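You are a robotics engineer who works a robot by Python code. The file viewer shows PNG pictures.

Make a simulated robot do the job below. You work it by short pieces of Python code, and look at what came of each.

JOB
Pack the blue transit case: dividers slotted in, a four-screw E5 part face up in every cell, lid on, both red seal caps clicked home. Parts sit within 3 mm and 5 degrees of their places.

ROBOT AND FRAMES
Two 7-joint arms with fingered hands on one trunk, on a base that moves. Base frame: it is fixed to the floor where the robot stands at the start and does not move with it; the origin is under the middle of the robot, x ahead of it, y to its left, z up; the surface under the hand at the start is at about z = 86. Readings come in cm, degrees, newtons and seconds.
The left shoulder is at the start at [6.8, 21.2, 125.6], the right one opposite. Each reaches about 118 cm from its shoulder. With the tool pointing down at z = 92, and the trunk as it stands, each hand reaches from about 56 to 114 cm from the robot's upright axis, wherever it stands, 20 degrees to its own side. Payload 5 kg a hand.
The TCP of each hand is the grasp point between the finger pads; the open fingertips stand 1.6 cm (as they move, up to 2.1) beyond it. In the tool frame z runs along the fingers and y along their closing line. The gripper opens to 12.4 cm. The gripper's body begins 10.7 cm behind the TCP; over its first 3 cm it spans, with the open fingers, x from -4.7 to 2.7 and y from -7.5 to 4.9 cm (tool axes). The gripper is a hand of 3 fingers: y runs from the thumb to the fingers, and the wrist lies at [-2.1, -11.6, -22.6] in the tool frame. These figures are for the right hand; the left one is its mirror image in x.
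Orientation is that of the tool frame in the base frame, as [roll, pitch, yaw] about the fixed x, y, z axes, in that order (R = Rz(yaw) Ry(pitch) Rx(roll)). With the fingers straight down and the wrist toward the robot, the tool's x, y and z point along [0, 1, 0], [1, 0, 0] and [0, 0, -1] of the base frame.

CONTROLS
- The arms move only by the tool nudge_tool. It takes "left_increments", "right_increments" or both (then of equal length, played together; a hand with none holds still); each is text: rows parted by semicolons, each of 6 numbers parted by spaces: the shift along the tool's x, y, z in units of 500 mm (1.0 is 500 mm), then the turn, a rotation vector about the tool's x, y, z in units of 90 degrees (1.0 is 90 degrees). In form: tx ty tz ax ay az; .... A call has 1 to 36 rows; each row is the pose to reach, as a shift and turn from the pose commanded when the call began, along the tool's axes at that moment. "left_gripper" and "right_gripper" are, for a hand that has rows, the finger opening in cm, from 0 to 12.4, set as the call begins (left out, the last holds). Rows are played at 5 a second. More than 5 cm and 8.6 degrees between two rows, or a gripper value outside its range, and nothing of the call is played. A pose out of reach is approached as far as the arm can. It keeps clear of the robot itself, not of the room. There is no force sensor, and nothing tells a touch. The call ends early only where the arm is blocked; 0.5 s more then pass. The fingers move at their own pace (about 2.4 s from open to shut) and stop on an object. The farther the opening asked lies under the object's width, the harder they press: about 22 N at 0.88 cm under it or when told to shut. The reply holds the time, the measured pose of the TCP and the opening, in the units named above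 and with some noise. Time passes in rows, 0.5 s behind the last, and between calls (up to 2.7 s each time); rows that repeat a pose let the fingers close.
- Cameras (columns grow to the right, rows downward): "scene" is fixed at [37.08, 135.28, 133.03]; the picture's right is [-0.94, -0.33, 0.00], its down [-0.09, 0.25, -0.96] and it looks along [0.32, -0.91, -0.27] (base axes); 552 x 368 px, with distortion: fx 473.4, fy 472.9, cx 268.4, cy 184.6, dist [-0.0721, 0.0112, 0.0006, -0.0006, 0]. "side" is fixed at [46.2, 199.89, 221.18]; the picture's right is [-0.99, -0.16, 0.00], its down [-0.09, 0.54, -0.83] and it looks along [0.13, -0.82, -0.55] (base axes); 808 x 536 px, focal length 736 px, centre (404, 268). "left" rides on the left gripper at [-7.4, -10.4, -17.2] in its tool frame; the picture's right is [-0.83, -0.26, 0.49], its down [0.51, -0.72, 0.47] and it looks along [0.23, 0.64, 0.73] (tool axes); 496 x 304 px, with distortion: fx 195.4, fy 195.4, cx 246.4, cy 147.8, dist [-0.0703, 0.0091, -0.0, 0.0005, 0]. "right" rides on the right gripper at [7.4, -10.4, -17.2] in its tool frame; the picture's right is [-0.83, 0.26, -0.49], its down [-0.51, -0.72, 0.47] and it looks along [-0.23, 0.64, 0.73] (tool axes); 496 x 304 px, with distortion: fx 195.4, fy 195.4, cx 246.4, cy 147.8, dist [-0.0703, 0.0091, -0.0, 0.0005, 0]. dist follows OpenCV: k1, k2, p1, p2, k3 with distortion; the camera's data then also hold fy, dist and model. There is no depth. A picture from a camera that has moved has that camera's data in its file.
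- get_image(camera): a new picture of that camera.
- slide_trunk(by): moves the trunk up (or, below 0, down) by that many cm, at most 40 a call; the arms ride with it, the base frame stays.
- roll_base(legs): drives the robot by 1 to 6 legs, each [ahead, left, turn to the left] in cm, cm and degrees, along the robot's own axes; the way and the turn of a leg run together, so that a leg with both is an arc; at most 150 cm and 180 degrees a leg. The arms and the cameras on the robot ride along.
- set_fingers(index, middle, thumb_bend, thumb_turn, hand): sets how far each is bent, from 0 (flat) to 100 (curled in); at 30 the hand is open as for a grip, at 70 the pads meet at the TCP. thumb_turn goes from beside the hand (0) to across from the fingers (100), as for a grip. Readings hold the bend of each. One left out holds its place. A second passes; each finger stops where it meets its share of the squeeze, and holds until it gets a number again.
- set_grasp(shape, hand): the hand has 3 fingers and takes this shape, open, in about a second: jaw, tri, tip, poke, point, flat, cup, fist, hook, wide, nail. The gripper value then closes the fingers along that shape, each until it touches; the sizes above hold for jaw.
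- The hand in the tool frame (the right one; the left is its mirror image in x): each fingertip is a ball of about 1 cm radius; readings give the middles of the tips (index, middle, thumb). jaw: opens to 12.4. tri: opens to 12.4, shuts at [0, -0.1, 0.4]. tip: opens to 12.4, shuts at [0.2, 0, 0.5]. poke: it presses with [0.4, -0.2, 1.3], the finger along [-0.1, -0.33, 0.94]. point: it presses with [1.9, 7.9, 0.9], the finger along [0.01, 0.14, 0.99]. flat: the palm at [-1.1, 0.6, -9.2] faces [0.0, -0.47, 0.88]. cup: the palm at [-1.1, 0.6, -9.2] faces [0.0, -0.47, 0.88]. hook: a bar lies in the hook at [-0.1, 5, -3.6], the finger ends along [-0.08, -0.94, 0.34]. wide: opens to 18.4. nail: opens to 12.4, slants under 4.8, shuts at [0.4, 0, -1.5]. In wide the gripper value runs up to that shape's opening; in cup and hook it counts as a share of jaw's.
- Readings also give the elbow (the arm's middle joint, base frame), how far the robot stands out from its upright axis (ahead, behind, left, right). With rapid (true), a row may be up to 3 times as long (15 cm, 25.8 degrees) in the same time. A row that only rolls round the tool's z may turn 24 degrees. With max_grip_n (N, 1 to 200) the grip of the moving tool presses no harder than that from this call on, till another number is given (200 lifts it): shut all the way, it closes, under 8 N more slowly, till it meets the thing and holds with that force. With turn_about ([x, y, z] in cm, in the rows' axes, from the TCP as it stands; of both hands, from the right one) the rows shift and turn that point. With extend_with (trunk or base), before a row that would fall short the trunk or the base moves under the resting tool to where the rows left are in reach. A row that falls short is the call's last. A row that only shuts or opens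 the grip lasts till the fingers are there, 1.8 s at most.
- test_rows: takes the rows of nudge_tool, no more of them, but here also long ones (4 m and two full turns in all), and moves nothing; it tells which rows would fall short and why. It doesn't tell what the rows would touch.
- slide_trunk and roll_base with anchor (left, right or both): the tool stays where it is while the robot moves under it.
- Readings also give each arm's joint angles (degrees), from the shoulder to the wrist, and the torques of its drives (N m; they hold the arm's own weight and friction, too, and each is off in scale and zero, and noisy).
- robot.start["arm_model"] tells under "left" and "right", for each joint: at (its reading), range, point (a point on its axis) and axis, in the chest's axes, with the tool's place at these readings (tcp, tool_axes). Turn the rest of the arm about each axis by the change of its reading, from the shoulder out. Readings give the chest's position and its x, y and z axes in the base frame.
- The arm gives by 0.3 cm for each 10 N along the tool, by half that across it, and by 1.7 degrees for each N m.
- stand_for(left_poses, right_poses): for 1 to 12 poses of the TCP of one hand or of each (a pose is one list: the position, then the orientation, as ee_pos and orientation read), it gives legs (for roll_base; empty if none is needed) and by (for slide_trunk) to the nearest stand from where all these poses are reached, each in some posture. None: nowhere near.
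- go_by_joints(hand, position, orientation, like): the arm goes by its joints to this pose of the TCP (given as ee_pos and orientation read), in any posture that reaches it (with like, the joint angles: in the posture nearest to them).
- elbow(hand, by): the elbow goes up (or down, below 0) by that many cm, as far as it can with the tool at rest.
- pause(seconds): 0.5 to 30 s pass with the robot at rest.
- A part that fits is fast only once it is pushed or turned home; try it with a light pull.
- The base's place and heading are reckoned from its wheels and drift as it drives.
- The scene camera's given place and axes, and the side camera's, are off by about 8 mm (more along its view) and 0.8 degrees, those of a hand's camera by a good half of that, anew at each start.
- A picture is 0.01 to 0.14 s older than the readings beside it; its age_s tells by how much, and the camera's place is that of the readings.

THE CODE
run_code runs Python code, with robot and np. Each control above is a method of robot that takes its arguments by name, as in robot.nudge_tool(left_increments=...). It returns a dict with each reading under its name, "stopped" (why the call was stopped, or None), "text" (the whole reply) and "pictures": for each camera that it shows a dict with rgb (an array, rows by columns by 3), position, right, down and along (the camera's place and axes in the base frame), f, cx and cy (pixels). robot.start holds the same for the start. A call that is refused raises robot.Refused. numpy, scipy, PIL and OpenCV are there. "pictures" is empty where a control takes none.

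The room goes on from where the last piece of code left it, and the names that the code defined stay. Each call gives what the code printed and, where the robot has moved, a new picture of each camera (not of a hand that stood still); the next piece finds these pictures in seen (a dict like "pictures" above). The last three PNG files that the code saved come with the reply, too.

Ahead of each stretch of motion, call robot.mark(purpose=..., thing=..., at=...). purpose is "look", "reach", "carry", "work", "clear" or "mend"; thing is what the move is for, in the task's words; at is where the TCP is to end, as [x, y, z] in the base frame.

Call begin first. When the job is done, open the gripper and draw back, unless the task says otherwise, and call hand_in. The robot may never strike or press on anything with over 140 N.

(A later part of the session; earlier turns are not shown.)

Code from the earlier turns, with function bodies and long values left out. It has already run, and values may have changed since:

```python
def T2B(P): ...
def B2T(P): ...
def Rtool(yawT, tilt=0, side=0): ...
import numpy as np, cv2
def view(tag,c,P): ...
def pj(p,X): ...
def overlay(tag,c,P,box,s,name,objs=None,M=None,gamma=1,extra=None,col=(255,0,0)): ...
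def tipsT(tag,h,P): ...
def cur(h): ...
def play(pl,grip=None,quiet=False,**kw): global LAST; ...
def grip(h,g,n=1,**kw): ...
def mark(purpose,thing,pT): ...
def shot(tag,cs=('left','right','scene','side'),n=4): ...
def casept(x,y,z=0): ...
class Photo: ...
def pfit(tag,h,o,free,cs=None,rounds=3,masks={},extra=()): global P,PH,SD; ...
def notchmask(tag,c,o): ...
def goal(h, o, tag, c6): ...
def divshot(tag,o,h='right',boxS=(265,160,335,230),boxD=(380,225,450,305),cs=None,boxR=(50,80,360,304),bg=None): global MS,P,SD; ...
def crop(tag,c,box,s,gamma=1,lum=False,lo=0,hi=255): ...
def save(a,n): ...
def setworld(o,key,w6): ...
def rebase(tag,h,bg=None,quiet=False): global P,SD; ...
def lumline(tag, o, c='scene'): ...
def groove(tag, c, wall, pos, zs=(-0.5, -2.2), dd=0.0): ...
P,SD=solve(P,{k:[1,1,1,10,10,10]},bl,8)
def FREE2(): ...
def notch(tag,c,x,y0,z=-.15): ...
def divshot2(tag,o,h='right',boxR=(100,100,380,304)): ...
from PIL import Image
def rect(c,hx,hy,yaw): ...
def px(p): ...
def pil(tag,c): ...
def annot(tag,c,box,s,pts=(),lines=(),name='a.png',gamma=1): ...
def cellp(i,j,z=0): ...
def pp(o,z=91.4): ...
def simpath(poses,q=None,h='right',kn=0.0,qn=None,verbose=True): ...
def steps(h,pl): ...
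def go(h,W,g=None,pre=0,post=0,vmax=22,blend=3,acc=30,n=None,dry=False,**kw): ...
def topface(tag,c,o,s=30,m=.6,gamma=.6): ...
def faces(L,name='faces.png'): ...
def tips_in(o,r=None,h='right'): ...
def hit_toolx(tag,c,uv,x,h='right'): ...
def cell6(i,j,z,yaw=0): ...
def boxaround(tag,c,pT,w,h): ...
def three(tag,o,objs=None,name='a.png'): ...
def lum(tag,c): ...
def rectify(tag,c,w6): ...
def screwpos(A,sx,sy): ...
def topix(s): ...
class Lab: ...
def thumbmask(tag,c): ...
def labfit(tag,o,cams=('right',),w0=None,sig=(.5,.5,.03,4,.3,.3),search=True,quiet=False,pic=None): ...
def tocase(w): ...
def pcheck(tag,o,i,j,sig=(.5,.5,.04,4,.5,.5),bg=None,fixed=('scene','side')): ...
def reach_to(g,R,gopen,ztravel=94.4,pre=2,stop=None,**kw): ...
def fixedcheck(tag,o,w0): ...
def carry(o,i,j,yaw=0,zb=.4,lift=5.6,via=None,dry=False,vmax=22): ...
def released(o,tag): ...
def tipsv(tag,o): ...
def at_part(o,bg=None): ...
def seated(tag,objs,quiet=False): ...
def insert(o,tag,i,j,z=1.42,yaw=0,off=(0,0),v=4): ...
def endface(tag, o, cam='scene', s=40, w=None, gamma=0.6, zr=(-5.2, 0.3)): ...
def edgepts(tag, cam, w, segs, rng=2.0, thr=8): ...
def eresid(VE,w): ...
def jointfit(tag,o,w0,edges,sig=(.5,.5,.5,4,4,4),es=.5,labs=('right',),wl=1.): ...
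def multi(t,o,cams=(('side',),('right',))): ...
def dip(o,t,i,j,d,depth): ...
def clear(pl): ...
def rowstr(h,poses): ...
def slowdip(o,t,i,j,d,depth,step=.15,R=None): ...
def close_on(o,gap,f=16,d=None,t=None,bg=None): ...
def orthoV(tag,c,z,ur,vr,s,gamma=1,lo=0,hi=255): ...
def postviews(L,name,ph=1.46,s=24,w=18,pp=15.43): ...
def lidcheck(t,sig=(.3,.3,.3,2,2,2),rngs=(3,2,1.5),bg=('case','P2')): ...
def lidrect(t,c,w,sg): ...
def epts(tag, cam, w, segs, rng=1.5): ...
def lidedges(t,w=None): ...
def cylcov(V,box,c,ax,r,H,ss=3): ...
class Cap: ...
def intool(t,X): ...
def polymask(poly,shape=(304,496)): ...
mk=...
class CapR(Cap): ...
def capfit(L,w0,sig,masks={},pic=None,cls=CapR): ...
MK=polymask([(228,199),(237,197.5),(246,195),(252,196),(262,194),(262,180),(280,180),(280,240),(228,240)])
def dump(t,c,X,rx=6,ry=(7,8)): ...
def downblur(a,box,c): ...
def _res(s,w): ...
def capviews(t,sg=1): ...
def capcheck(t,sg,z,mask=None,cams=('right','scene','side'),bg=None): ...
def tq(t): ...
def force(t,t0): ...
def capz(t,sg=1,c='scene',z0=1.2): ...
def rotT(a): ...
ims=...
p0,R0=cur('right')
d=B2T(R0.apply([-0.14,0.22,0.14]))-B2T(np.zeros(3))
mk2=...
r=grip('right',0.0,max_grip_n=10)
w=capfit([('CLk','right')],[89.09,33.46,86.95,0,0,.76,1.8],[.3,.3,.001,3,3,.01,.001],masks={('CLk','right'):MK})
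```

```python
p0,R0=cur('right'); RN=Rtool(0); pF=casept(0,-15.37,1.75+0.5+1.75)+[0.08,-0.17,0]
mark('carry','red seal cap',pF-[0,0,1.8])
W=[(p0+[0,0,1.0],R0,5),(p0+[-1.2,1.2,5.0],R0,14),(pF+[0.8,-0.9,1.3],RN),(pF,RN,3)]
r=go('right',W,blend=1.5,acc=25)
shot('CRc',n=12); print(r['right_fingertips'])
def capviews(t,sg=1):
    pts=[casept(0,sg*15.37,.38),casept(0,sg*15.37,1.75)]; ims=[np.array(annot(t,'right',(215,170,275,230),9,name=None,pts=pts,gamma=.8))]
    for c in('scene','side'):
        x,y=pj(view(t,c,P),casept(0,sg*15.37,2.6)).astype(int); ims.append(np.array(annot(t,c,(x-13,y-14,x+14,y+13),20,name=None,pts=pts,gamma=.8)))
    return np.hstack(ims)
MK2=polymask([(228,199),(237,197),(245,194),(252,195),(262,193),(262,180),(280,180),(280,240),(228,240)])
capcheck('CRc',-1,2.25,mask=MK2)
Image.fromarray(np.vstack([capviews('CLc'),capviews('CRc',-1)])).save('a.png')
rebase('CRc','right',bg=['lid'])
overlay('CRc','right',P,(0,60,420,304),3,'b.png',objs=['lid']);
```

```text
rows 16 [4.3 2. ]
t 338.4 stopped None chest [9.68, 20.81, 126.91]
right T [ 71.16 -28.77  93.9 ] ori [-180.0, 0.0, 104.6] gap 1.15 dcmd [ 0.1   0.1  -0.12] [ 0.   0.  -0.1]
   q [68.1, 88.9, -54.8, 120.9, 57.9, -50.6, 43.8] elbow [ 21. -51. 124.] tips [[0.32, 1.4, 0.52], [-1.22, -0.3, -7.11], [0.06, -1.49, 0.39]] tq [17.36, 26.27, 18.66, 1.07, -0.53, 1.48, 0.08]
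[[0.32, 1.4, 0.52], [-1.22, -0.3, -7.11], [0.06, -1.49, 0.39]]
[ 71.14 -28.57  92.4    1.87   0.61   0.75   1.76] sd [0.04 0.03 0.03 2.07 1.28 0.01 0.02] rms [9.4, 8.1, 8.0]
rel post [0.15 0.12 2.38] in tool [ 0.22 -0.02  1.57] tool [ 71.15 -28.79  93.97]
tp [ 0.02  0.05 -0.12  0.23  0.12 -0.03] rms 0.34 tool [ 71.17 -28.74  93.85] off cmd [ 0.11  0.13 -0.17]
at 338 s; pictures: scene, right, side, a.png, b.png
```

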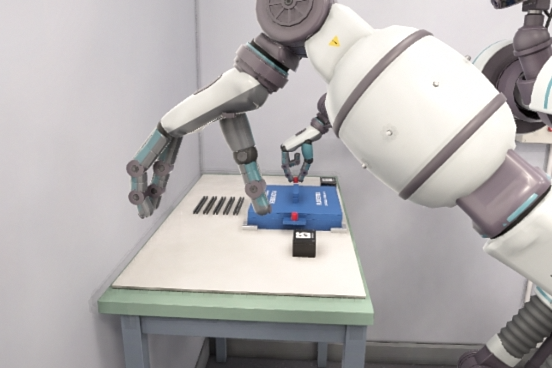

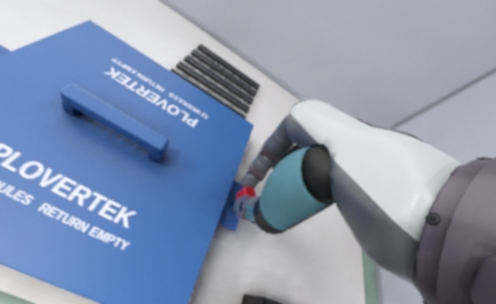

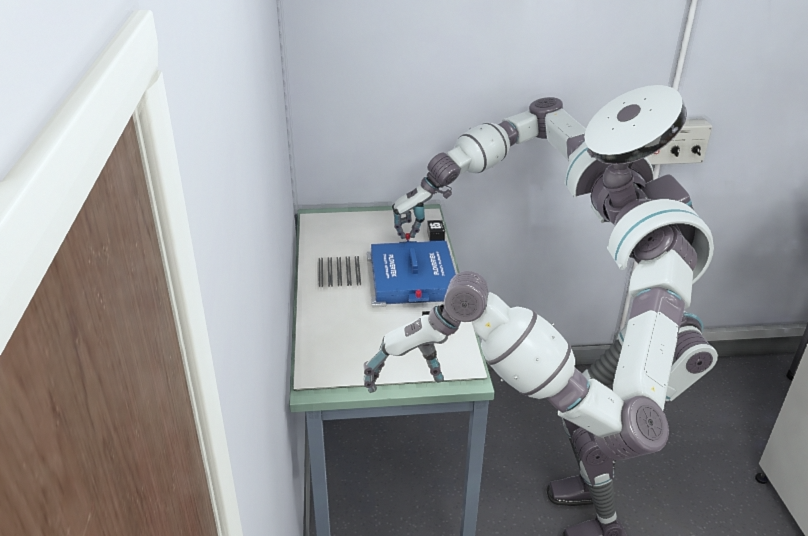

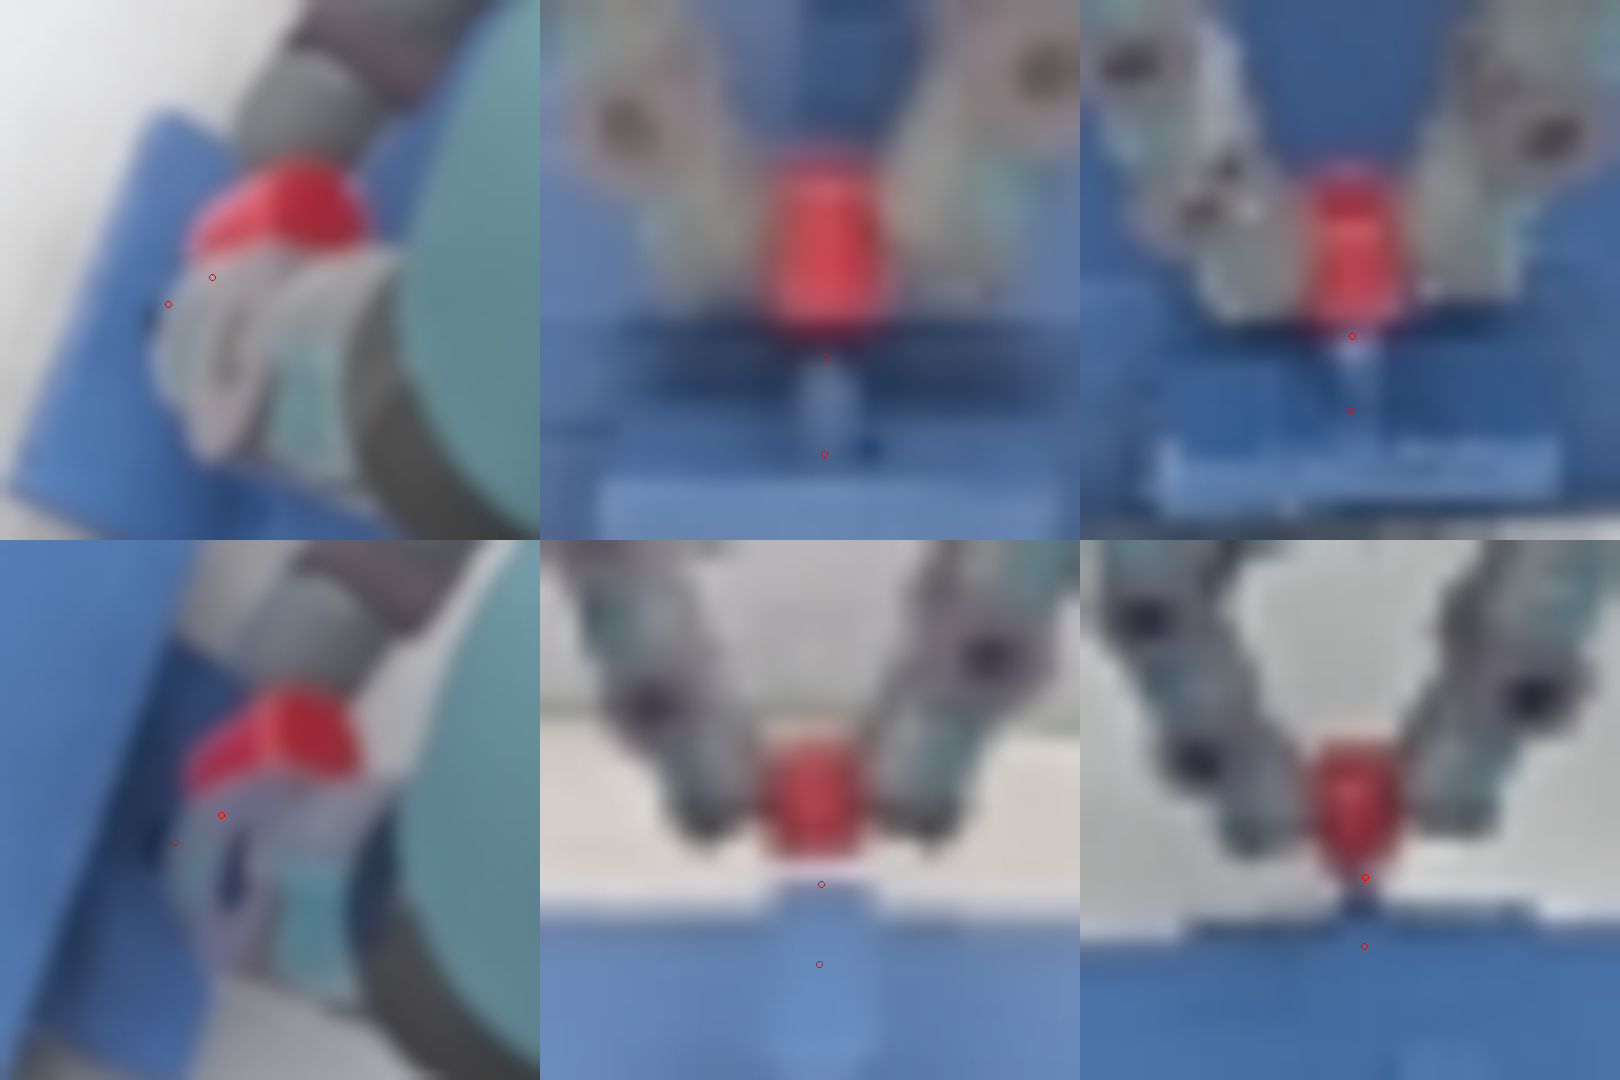

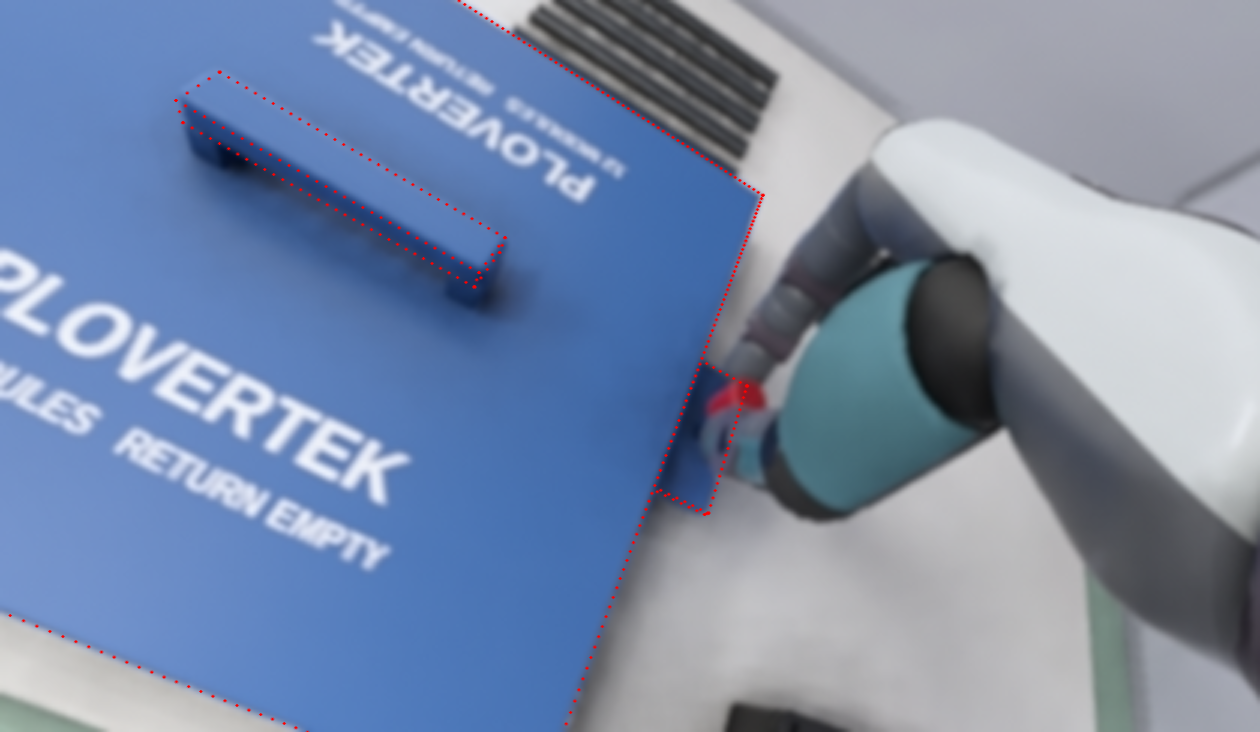

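```python
p0,R0=cur('right'); d=np.array([-0.05,-0.09,-0.3])
r=play({'right':[(T2B(p0+d*.5),R0),(T2B(p0+d),R0)]})
shot('CRc2',n=12); print(r['right_fingertips'])
capcheck('CRc2',-1,2.05,mask=MK2); capcheck('CRc2',-1,2.05,mask=MK2,bg=['lid'])
Image.fromarray(np.vstack([capviews('CRc',-1),capviews('CRc2',-1)])).save('a.png')
```

```text
t 339.2 stopped None chest [9.71, 20.81, 126.9]
right T [ 71.04 -28.89  93.76] ori [-180.0, 0.0, 104.6] gap 1.14 dcmd [0.03 0.06 0.04] [ 0.   0.  -0.1]
   q [67.8, 89.1, -54.9, 120.8, 57.8, -50.2, 43.9] elbow [ 21. -51. 125.] tips [[0.32, 1.4, 0.52], [-1.22, -0.3, -7.11], [0.06, -1.49, 0.39]] tq [16.96, 26.72, 18.47, 2.0, -0.66, 1.42, 0.09]
[[0.32, 1.4, 0.52], [-1.22, -0.3, -7.11], [0.06, -1.49, 0.39]]
[ 71.04 -28.62  92.13   2.46  -0.8    0.74   1.75] sd [0.04 0.03 0.03 2.   1.3  0.01 0.02] rms [9.0, 6.1, 7.5]
rel post [0.06 0.07 2.11] in tool [0.2  0.06 1.66] tool [ 70.98 -28.82  93.8 ]
tp [-0.05 -0.03 -0.12  0.07  0.05 -0.15] rms 0.27 tool [ 70.93 -28.85  93.68] off cmd [-0.08  0.11 -0.04]
[ 71.   -28.64  92.03   2.77  -1.44   0.74   1.74] sd [0.04 0.03 0.03 2.01 1.33 0.01 0.02] rms [9.2, 7.9, 9.0]
rel post [0.02 0.05 2.01] in tool [0.2  0.07 1.65] tool [ 70.93 -28.85  93.68]
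at 339 s; pictures: scene, side, a.png
```

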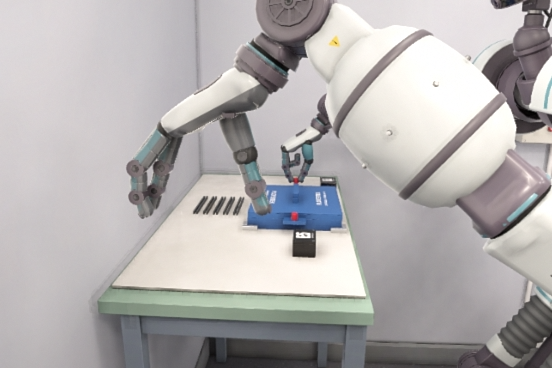

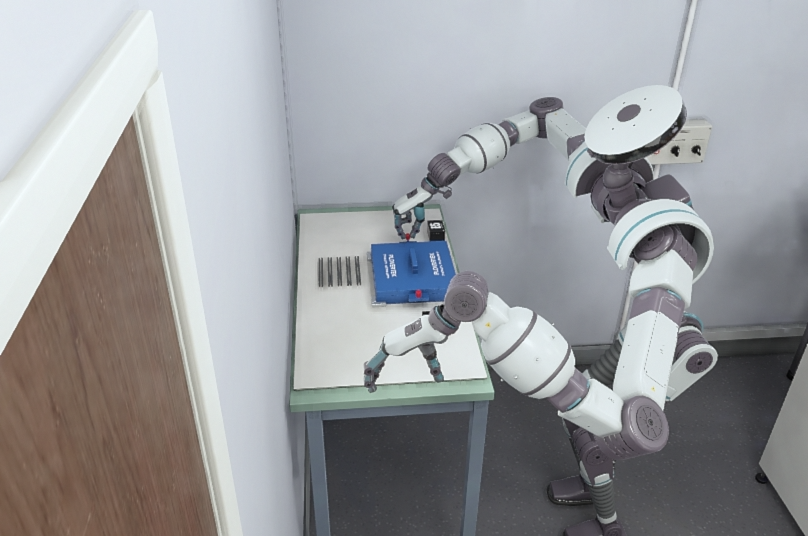

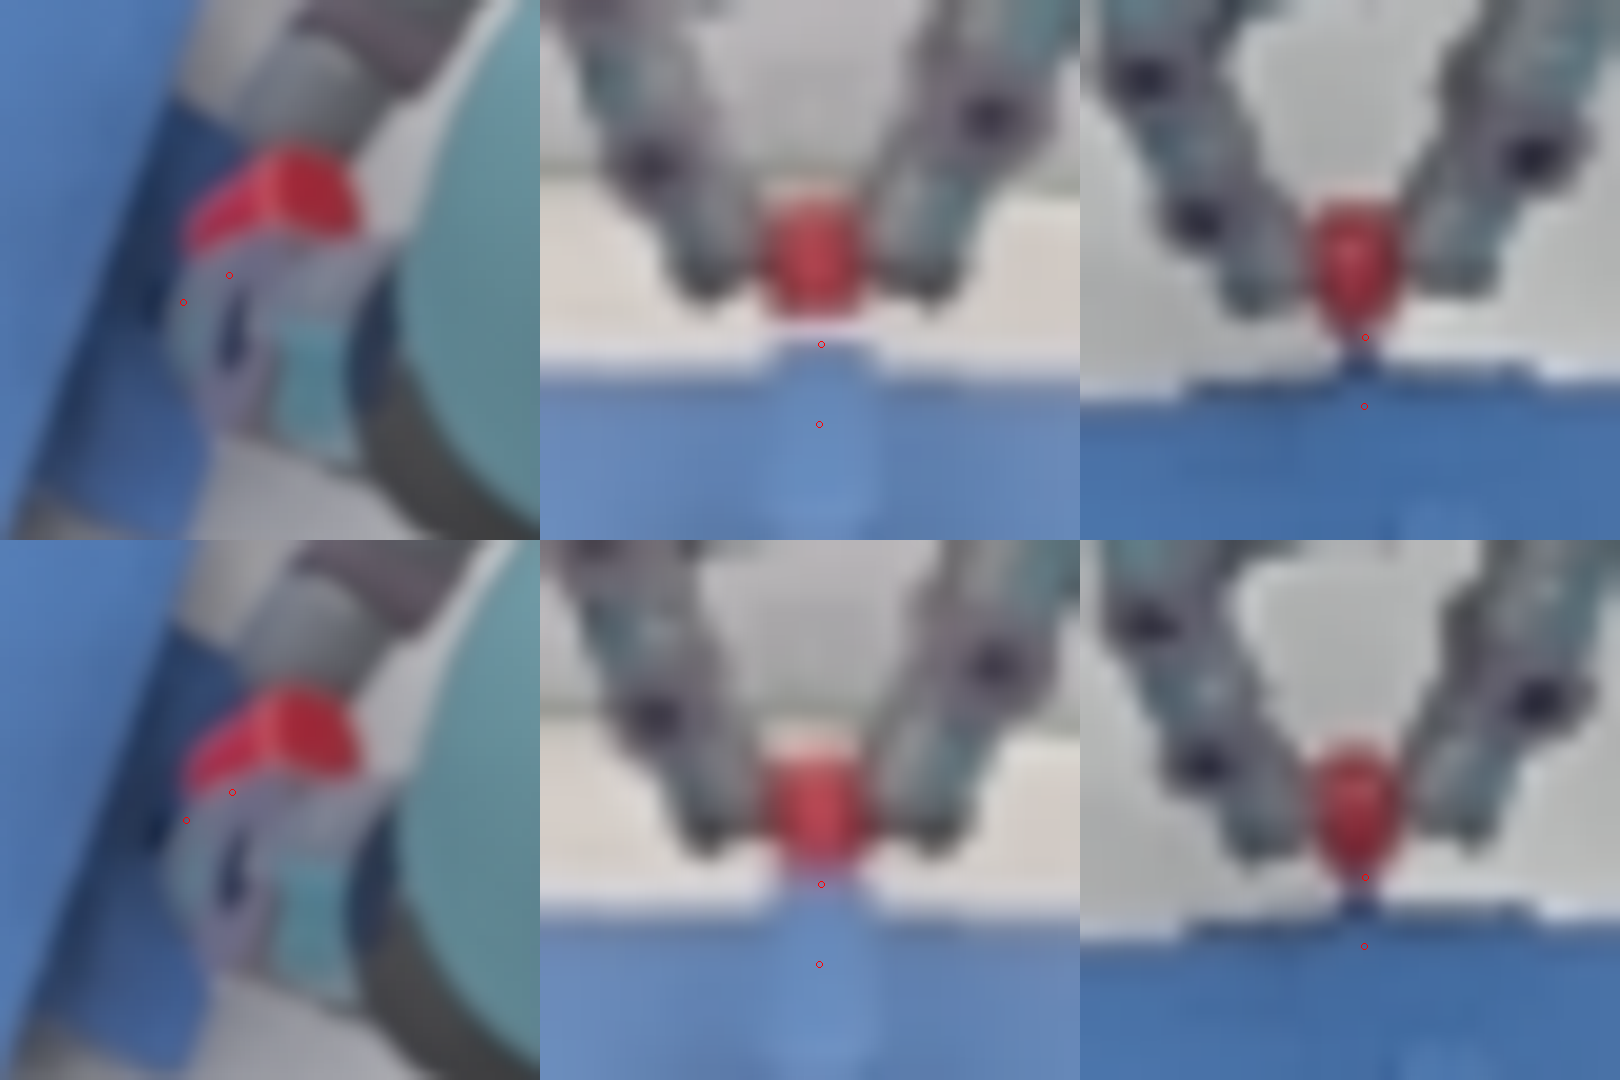

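```python
p0,R0=cur('right'); d=np.array([0.01,-0.02,0])
r=play({'right':[(T2B(p0+d-[0,0,z]),R0) for z in(.15,.3,.5,.75,1.0,1.25)]})
shot('CRd',n=12); print(r['right_fingertips']); force('CRd','CRc2')
capcheck('CRd',-1,.85,mask=MK2,cams=('right',),bg=['lid'])
Image.fromarray(np.vstack([capviews('CRc2',-1),capviews('CRd',-1)])).save('a.png')
```

```text
t 340.8 stopped None chest [9.71, 20.82, 126.9]
right T [ 71.05 -28.82  92.59] ori [-180.0, 0.0, 104.6] gap 1.14 dcmd [0.03 0.15 0.12] [ 0.   0.  -0.1]
   q [67.0, 88.8, -55.4, 120.6, 56.4, -49.2, 44.7] elbow [ 21. -51. 124.] tips [[0.32, 1.4, 0.52], [-1.22, -0.3, -7.11], [0.06, -1.49, 0.39]] tq [16.25, 26.79, 18.12, 1.85, -0.68, 1.15, -0.07]
[[0.32, 1.4, 0.52], [-1.22, -0.3, -7.11], [0.06, -1.49, 0.39]]
force by hand [-0.9 -0.7 -0.4] res [-0.2 -0.4  0.2  0.1 -0.   0.  -0.1]
tp [-0.04  0.06 -0.12  0.26  0.18 -0.05] rms 0.28 tool [ 71.03 -28.8   92.48] off cmd [0.01 0.18 0.01]
[ 70.81 -28.32  91.49  -3.69  -0.08   0.75   1.75] sd [0.19 0.11 0.33 2.18 1.56 0.01 0.02] rms [9.4]
rel post [-0.17  0.37  1.47] in tool [ 0.47 -0.22  0.99] tool [ 71.03 -28.8   92.48]
at 341 s; pictures: scene, right, side, a.png
```

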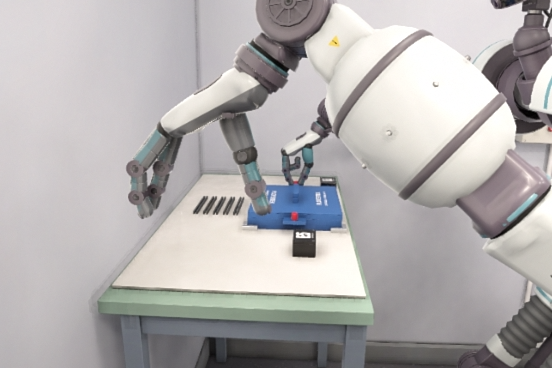

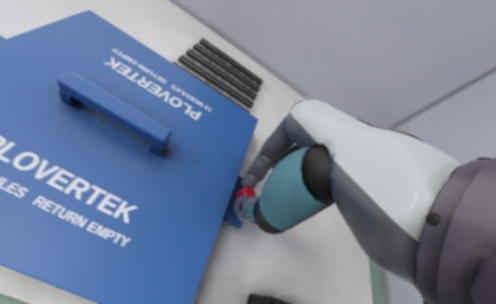

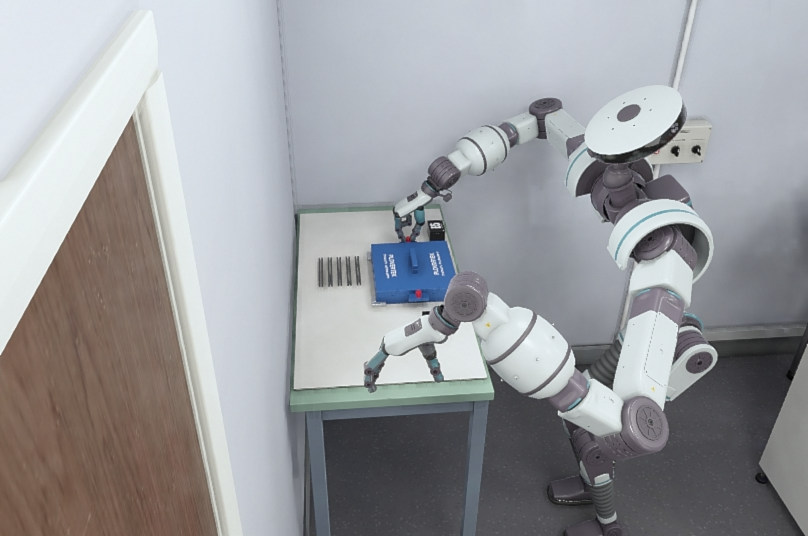

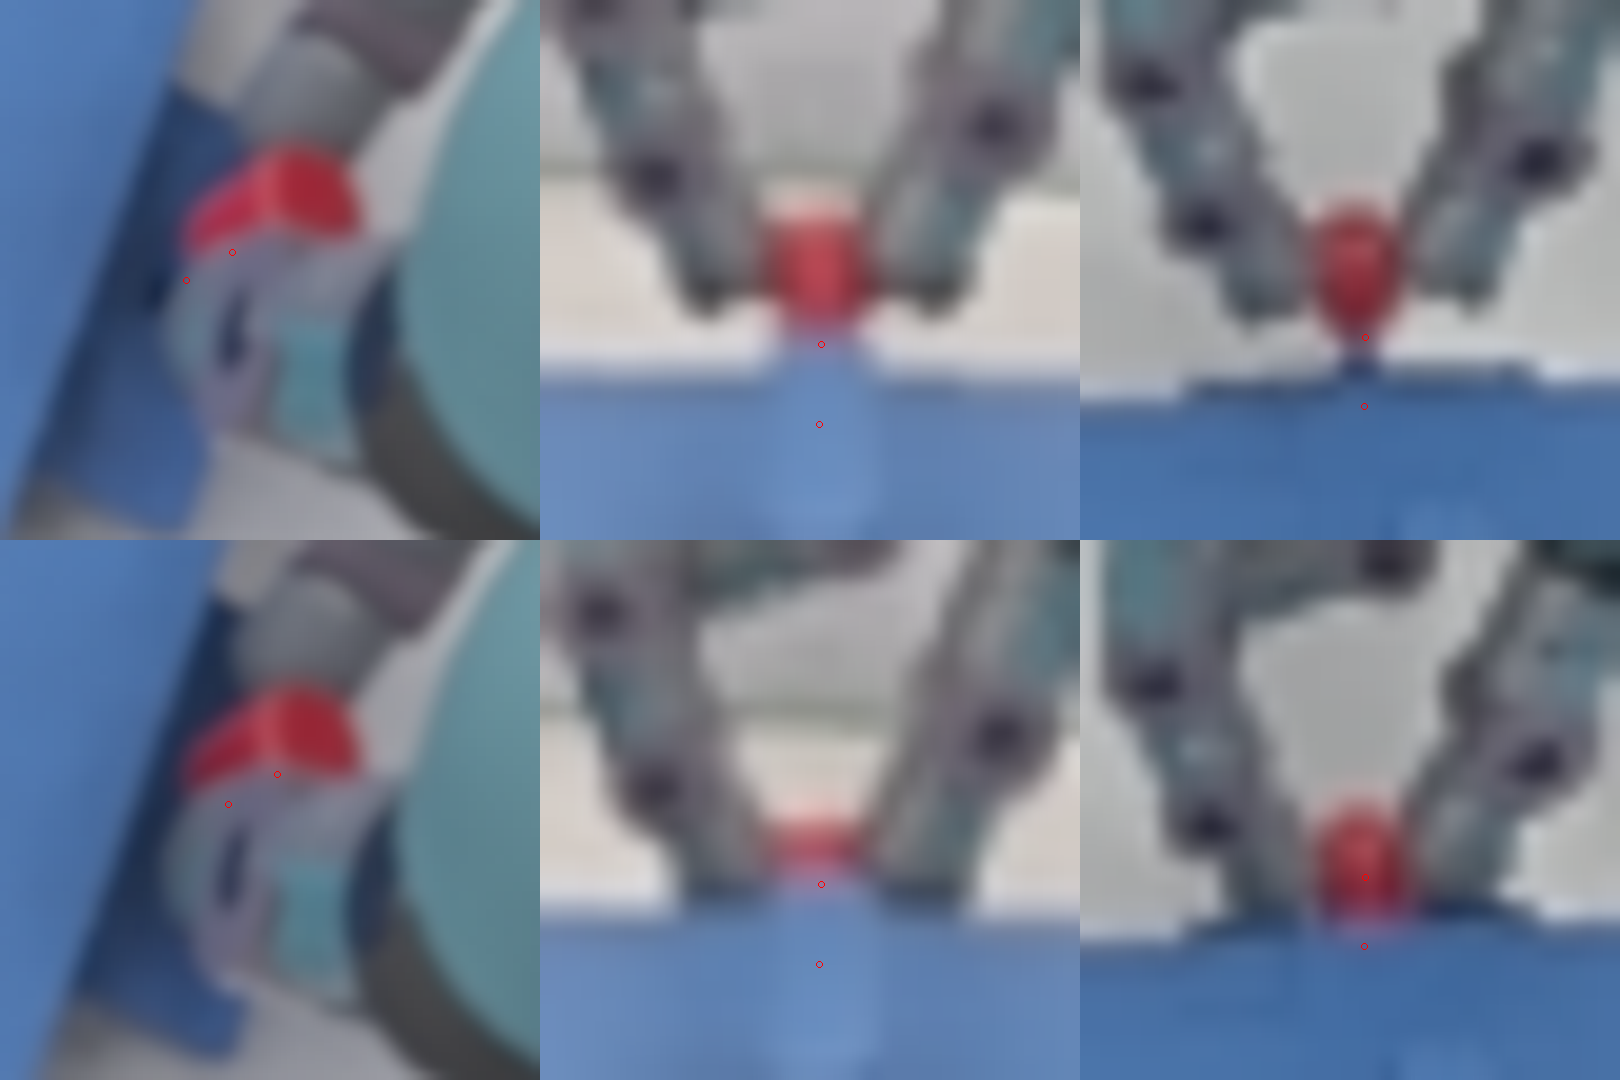

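```python
p0,R0=cur('right'); pP=casept(0,-15.37,4.55)+[2.65,-0.02,0]
mark('work','red seal cap',pP-[0,0,0.9])
r=go('right',[(np.r_[p0[:2],pP[2]],R0,6),(pP,R0,6)],g=2.8,pre=3,blend=.6,max_grip_n=200)
shot('CRt',n=10); rebase('CRt','right',bg=['lid']); print(r['right_fingertips'],tipsT('CRt','right',P)-casept(0,-15.37,0))
Image.fromarray(np.vstack([capviews('CRd',-1),capviews('CRt',-1)])).save('a.png')
annot('CRt','right',(200,165,290,255),11,name='b.png',pts=[casept(0,-15.37,.38),casept(0,-15.37,2.3)],gamma=.8);
```

```text
rows 8 [1.1 0. ]
t 343.8 stopped None chest [9.71, 20.82, 126.9]
right T [ 73.6  -28.63  94.56] ori [-180.0, -0.1, 104.7] gap 2.66 dcmd [-0.03  0.08 -0.01] [ 0.1  0.  -0. ]
   q [68.9, 85.5, -52.9, 117.9, 59.2, -53.3, 41.3] elbow [ 23. -51. 123.] tips [[0.11, 2.46, 0.58], [-1.22, -0.41, -5.75], [0.08, -2.5, 0.41]] tq [19.64, 26.44, 19.37, 1.79, -0.71, 1.35, 0.08]
tp [-0.06  0.03 -0.09  0.04  0.09 -0.2 ] rms 0.23 tool [ 73.57 -28.57  94.54] off cmd [-0.06  0.15 -0.03]
[[0.11, 2.46, 0.58], [-1.22, -0.41, -5.75], [0.08, -2.5, 0.41]] [[ 5.05  0.23  3.93]
 [ 2.18 -1.09 10.27]
 [ 0.09  0.22  4.11]]
at 344 s; pictures: scene, right, side, a.png, b.png
```

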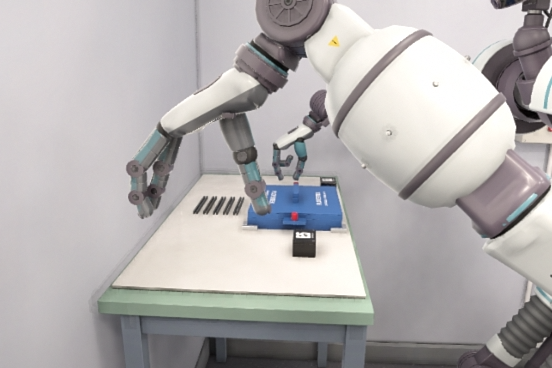

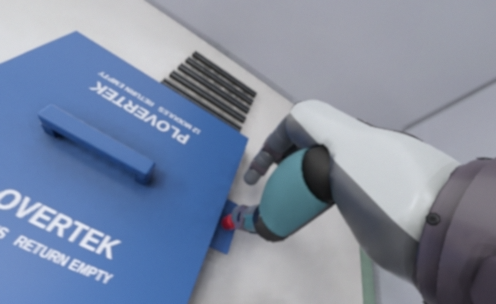

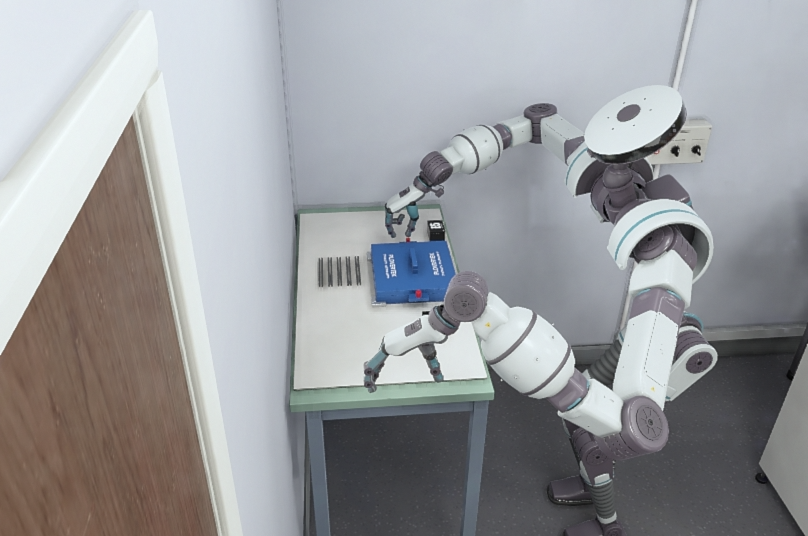

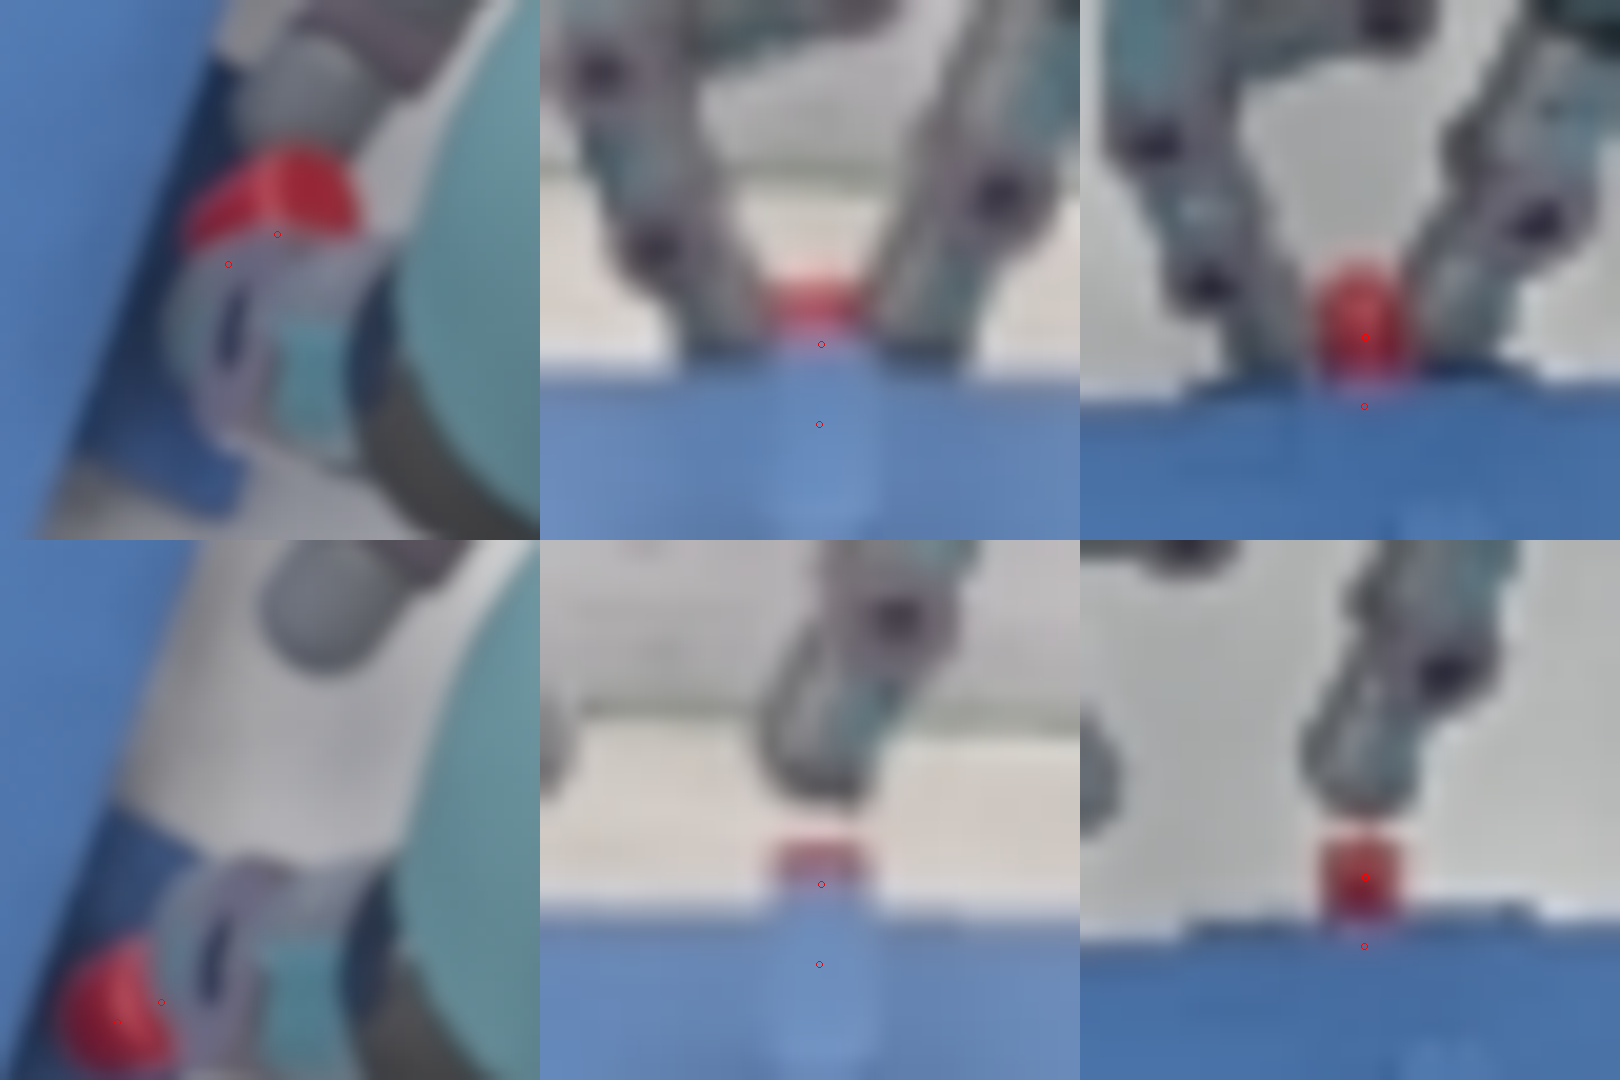

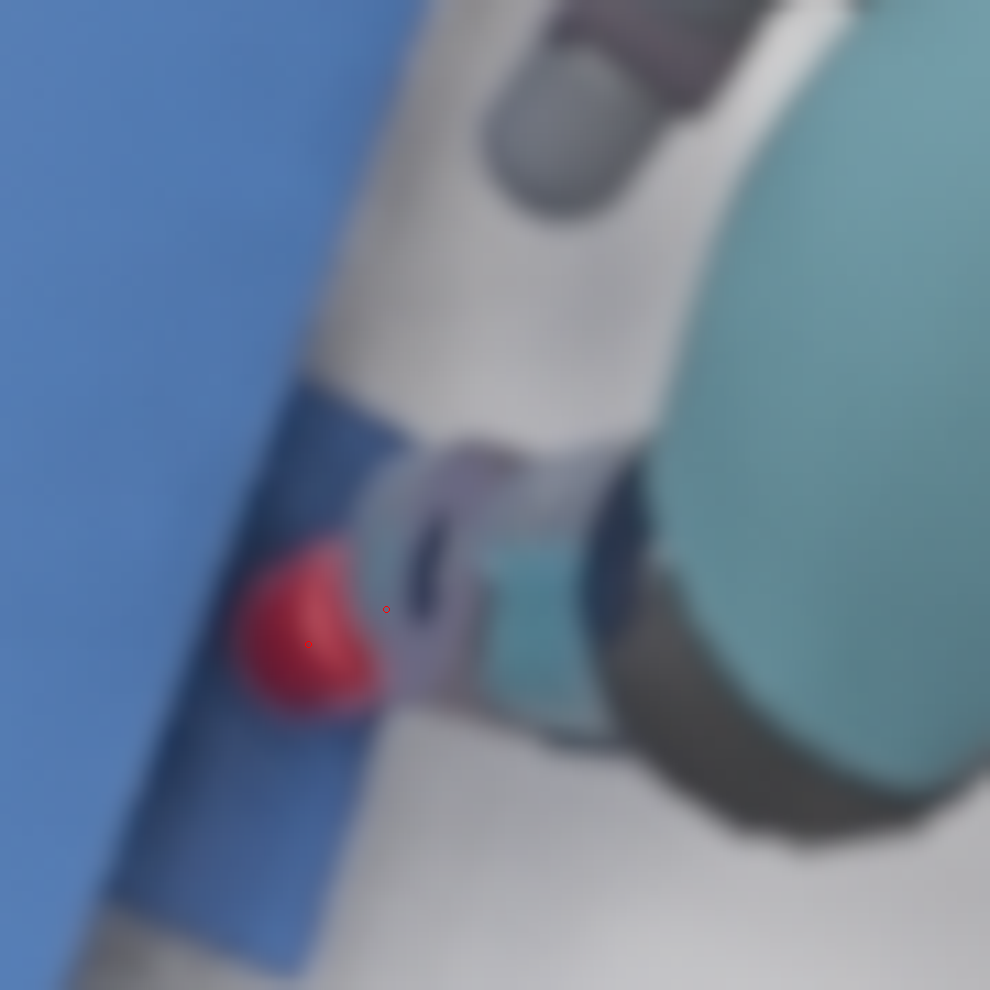

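```python
p0,R0=cur('right')
r=play({'right':[(T2B(p0+[0.02,-0.1,-z]),R0) for z in(.3,.6,.85,1.1,1.4,1.7,2.0,2.25,2.5,2.65)]})
shot('CRu',n=10); force('CRu','CRt'); print(r['right_fingertips'],tipsT('CRu','right',P)-casept(0,-15.37,0))
Image.fromarray(np.vstack([capviews('CRt',-1),capviews('CRu',-1)])).save('a.png')
for c in('scene','side'): capz('CRu',1,c,1.4)
```

```text
t 346.0 stopped None chest [9.49, 20.8, 126.91]
right T [ 73.48 -28.59  93.7 ] ori [-179.2, 0.0, 104.6] gap 2.7 dcmd [-0.17  0.22  1.78] [ 0.   0.8 -0.1]
   q [68.2, 84.9, -53.0, 116.9, 59.4, -53.2, 40.6] elbow [ 24. -51. 122.] tips [[0.07, 2.3, 0.55], [-1.22, -0.41, -5.75], [-0.12, -2.4, 0.35]] tq [3.43, 18.47, 1.46, -1.05, -0.14, -0.74, -0.37]
force by hand [  6.6   0.5 -34.5] res [ 1.3 -0.  -0.9  0.5 -0.2  0.1 -0.2]
[[0.07, 2.3, 0.55], [-1.22, -0.41, -5.75], [-0.12, -2.4, 0.35]] [[ 4.83  0.13  3.15]
 [ 2.21 -1.15  9.48]
 [ 0.13 -0.05  3.41]]
CRu scene top 211.66 bottom 219.76 x 294.09
CRu side top 289.51 bottom 296.87 x 418.14
at 346 s; pictures: scene, right, left, side, a.png
```

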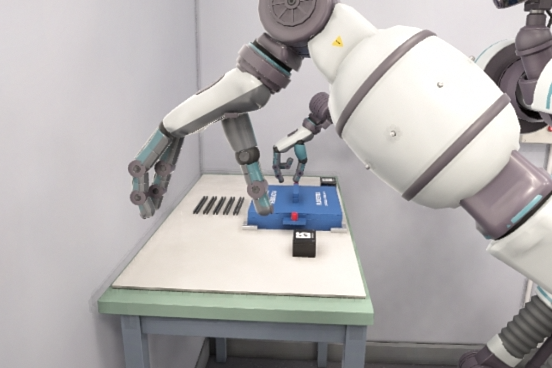

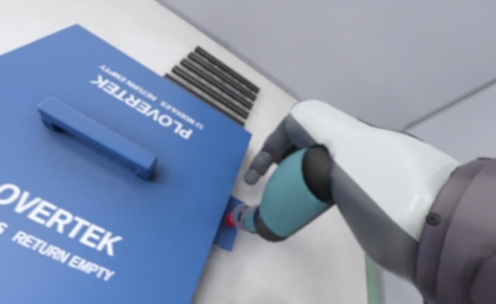

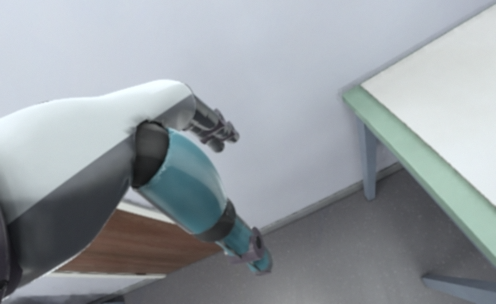

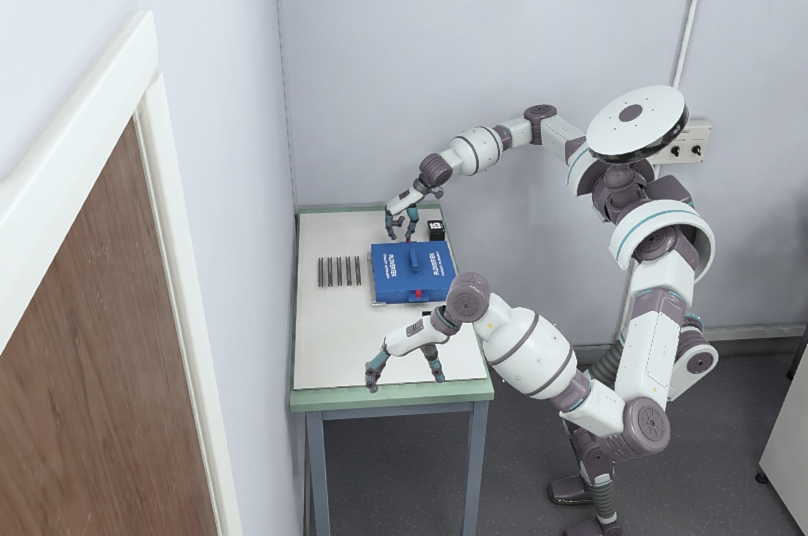

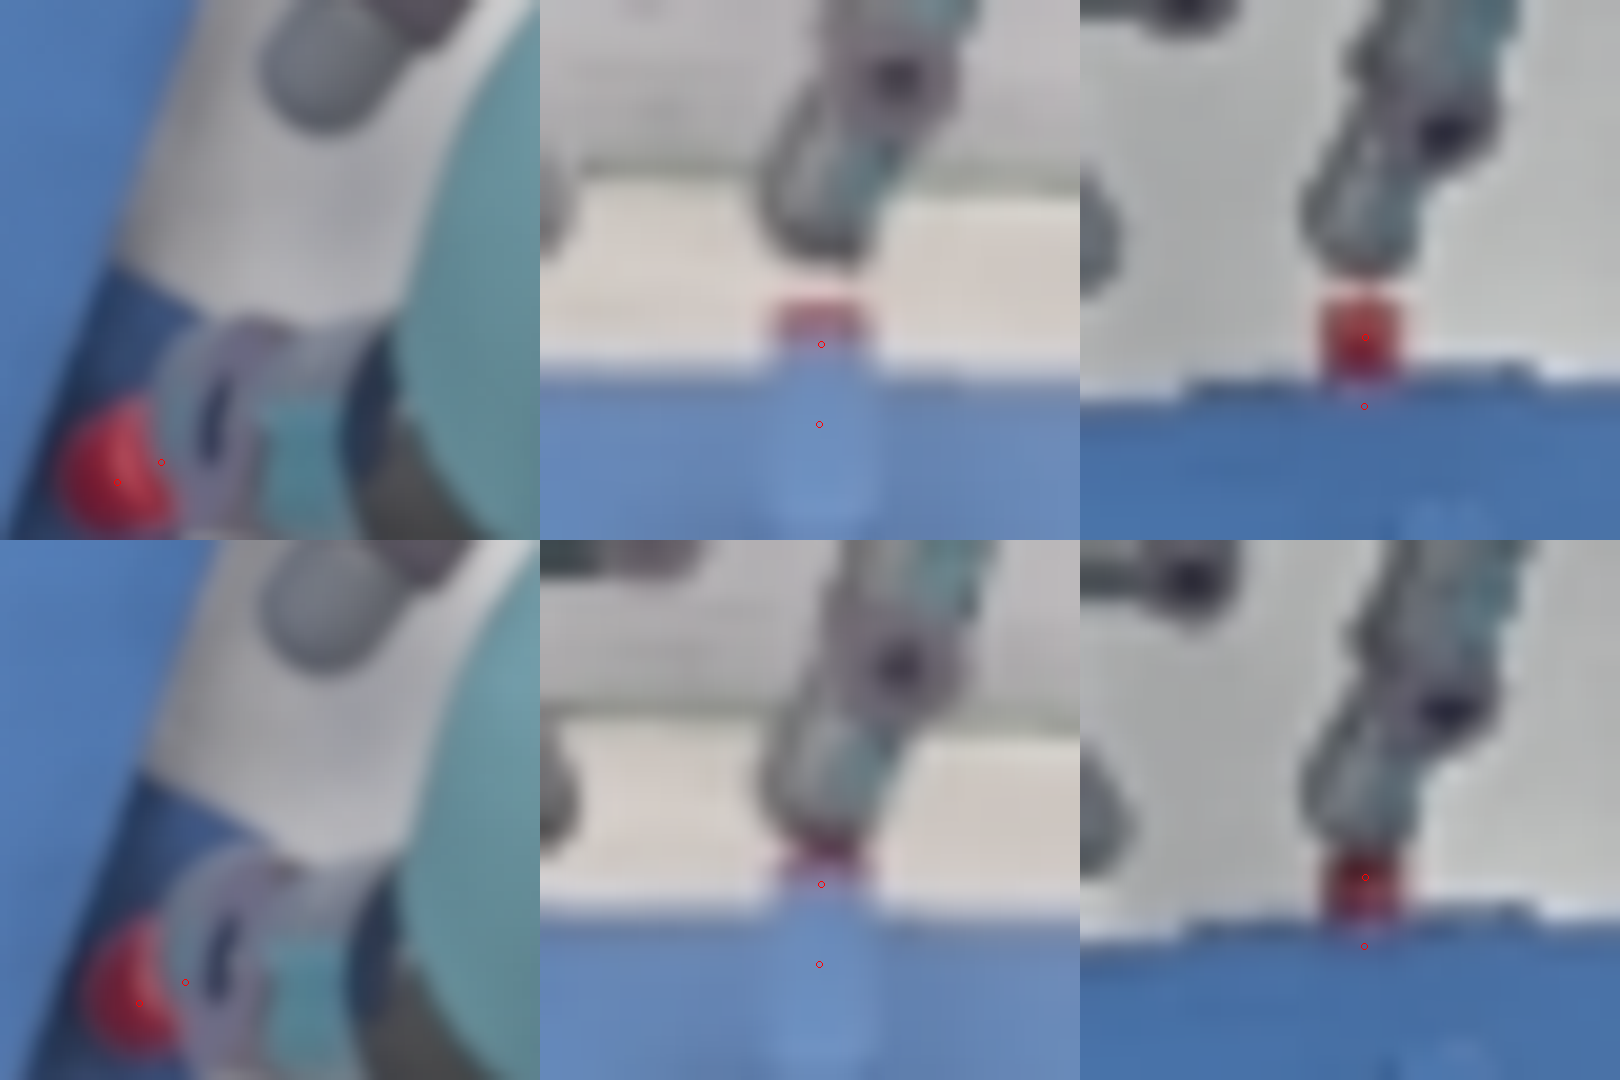

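```python
p0,R0=cur('right'); pg=casept(0,-15.37,2.12)+[0.3,-0.24,0]
mark('work','red seal cap',pg)
r=go('right',[(np.r_[p0[:2],94.7],R0,6),(np.r_[pg[:2],94.7],R0,6),(pg,R0,4)],blend=.5)
shot('CRw',n=10); rebase('CRw','right',bg=['lid']); print(r['right_fingertips'],tipsT('CRw','right',P)-casept(0,-15.37,0),intool('CRw',casept(0,-15.37,.4)))
Image.fromarray(np.vstack([capviews('CLw'),capviews('CRw',-1)])).save('a.png')
```

```text
rows 8 [1.1 0. ]
t 348.0 stopped None chest [9.67, 20.73, 126.92]
right T [ 71.07 -28.91  92.18] ori [-180.0, 0.1, 104.5] gap 2.52 dcmd [-0.21  0.02  0.04] [-0.1  0.  -0.2]
   q [65.2, 88.5, -54.0, 120.3, 56.0, -49.1, 44.7] elbow [ 21. -51. 124.] tips [[0.09, 2.41, 0.6], [-1.22, -0.41, -5.75], [0.06, -2.49, 0.42]] tq [16.23, 27.39, 18.39, 1.52, -0.64, 1.49, 0.08]
tp [ 0.07  0.11 -0.15  0.23  0.17 -0.01] rms 0.28 tool [ 71.14 -28.85  92.09] off cmd [-0.15  0.09 -0.05]
[[0.09, 2.41, 0.6], [-1.22, -0.41, -5.75], [0.06, -2.49, 0.42]] [[ 2.56 -0.07  1.46]
 [-0.24 -1.39  7.81]
 [-2.34 -0.08  1.66]] [ 0.15 -0.15  1.67]
at 348 s; pictures: scene, right, left, side, a.png
```

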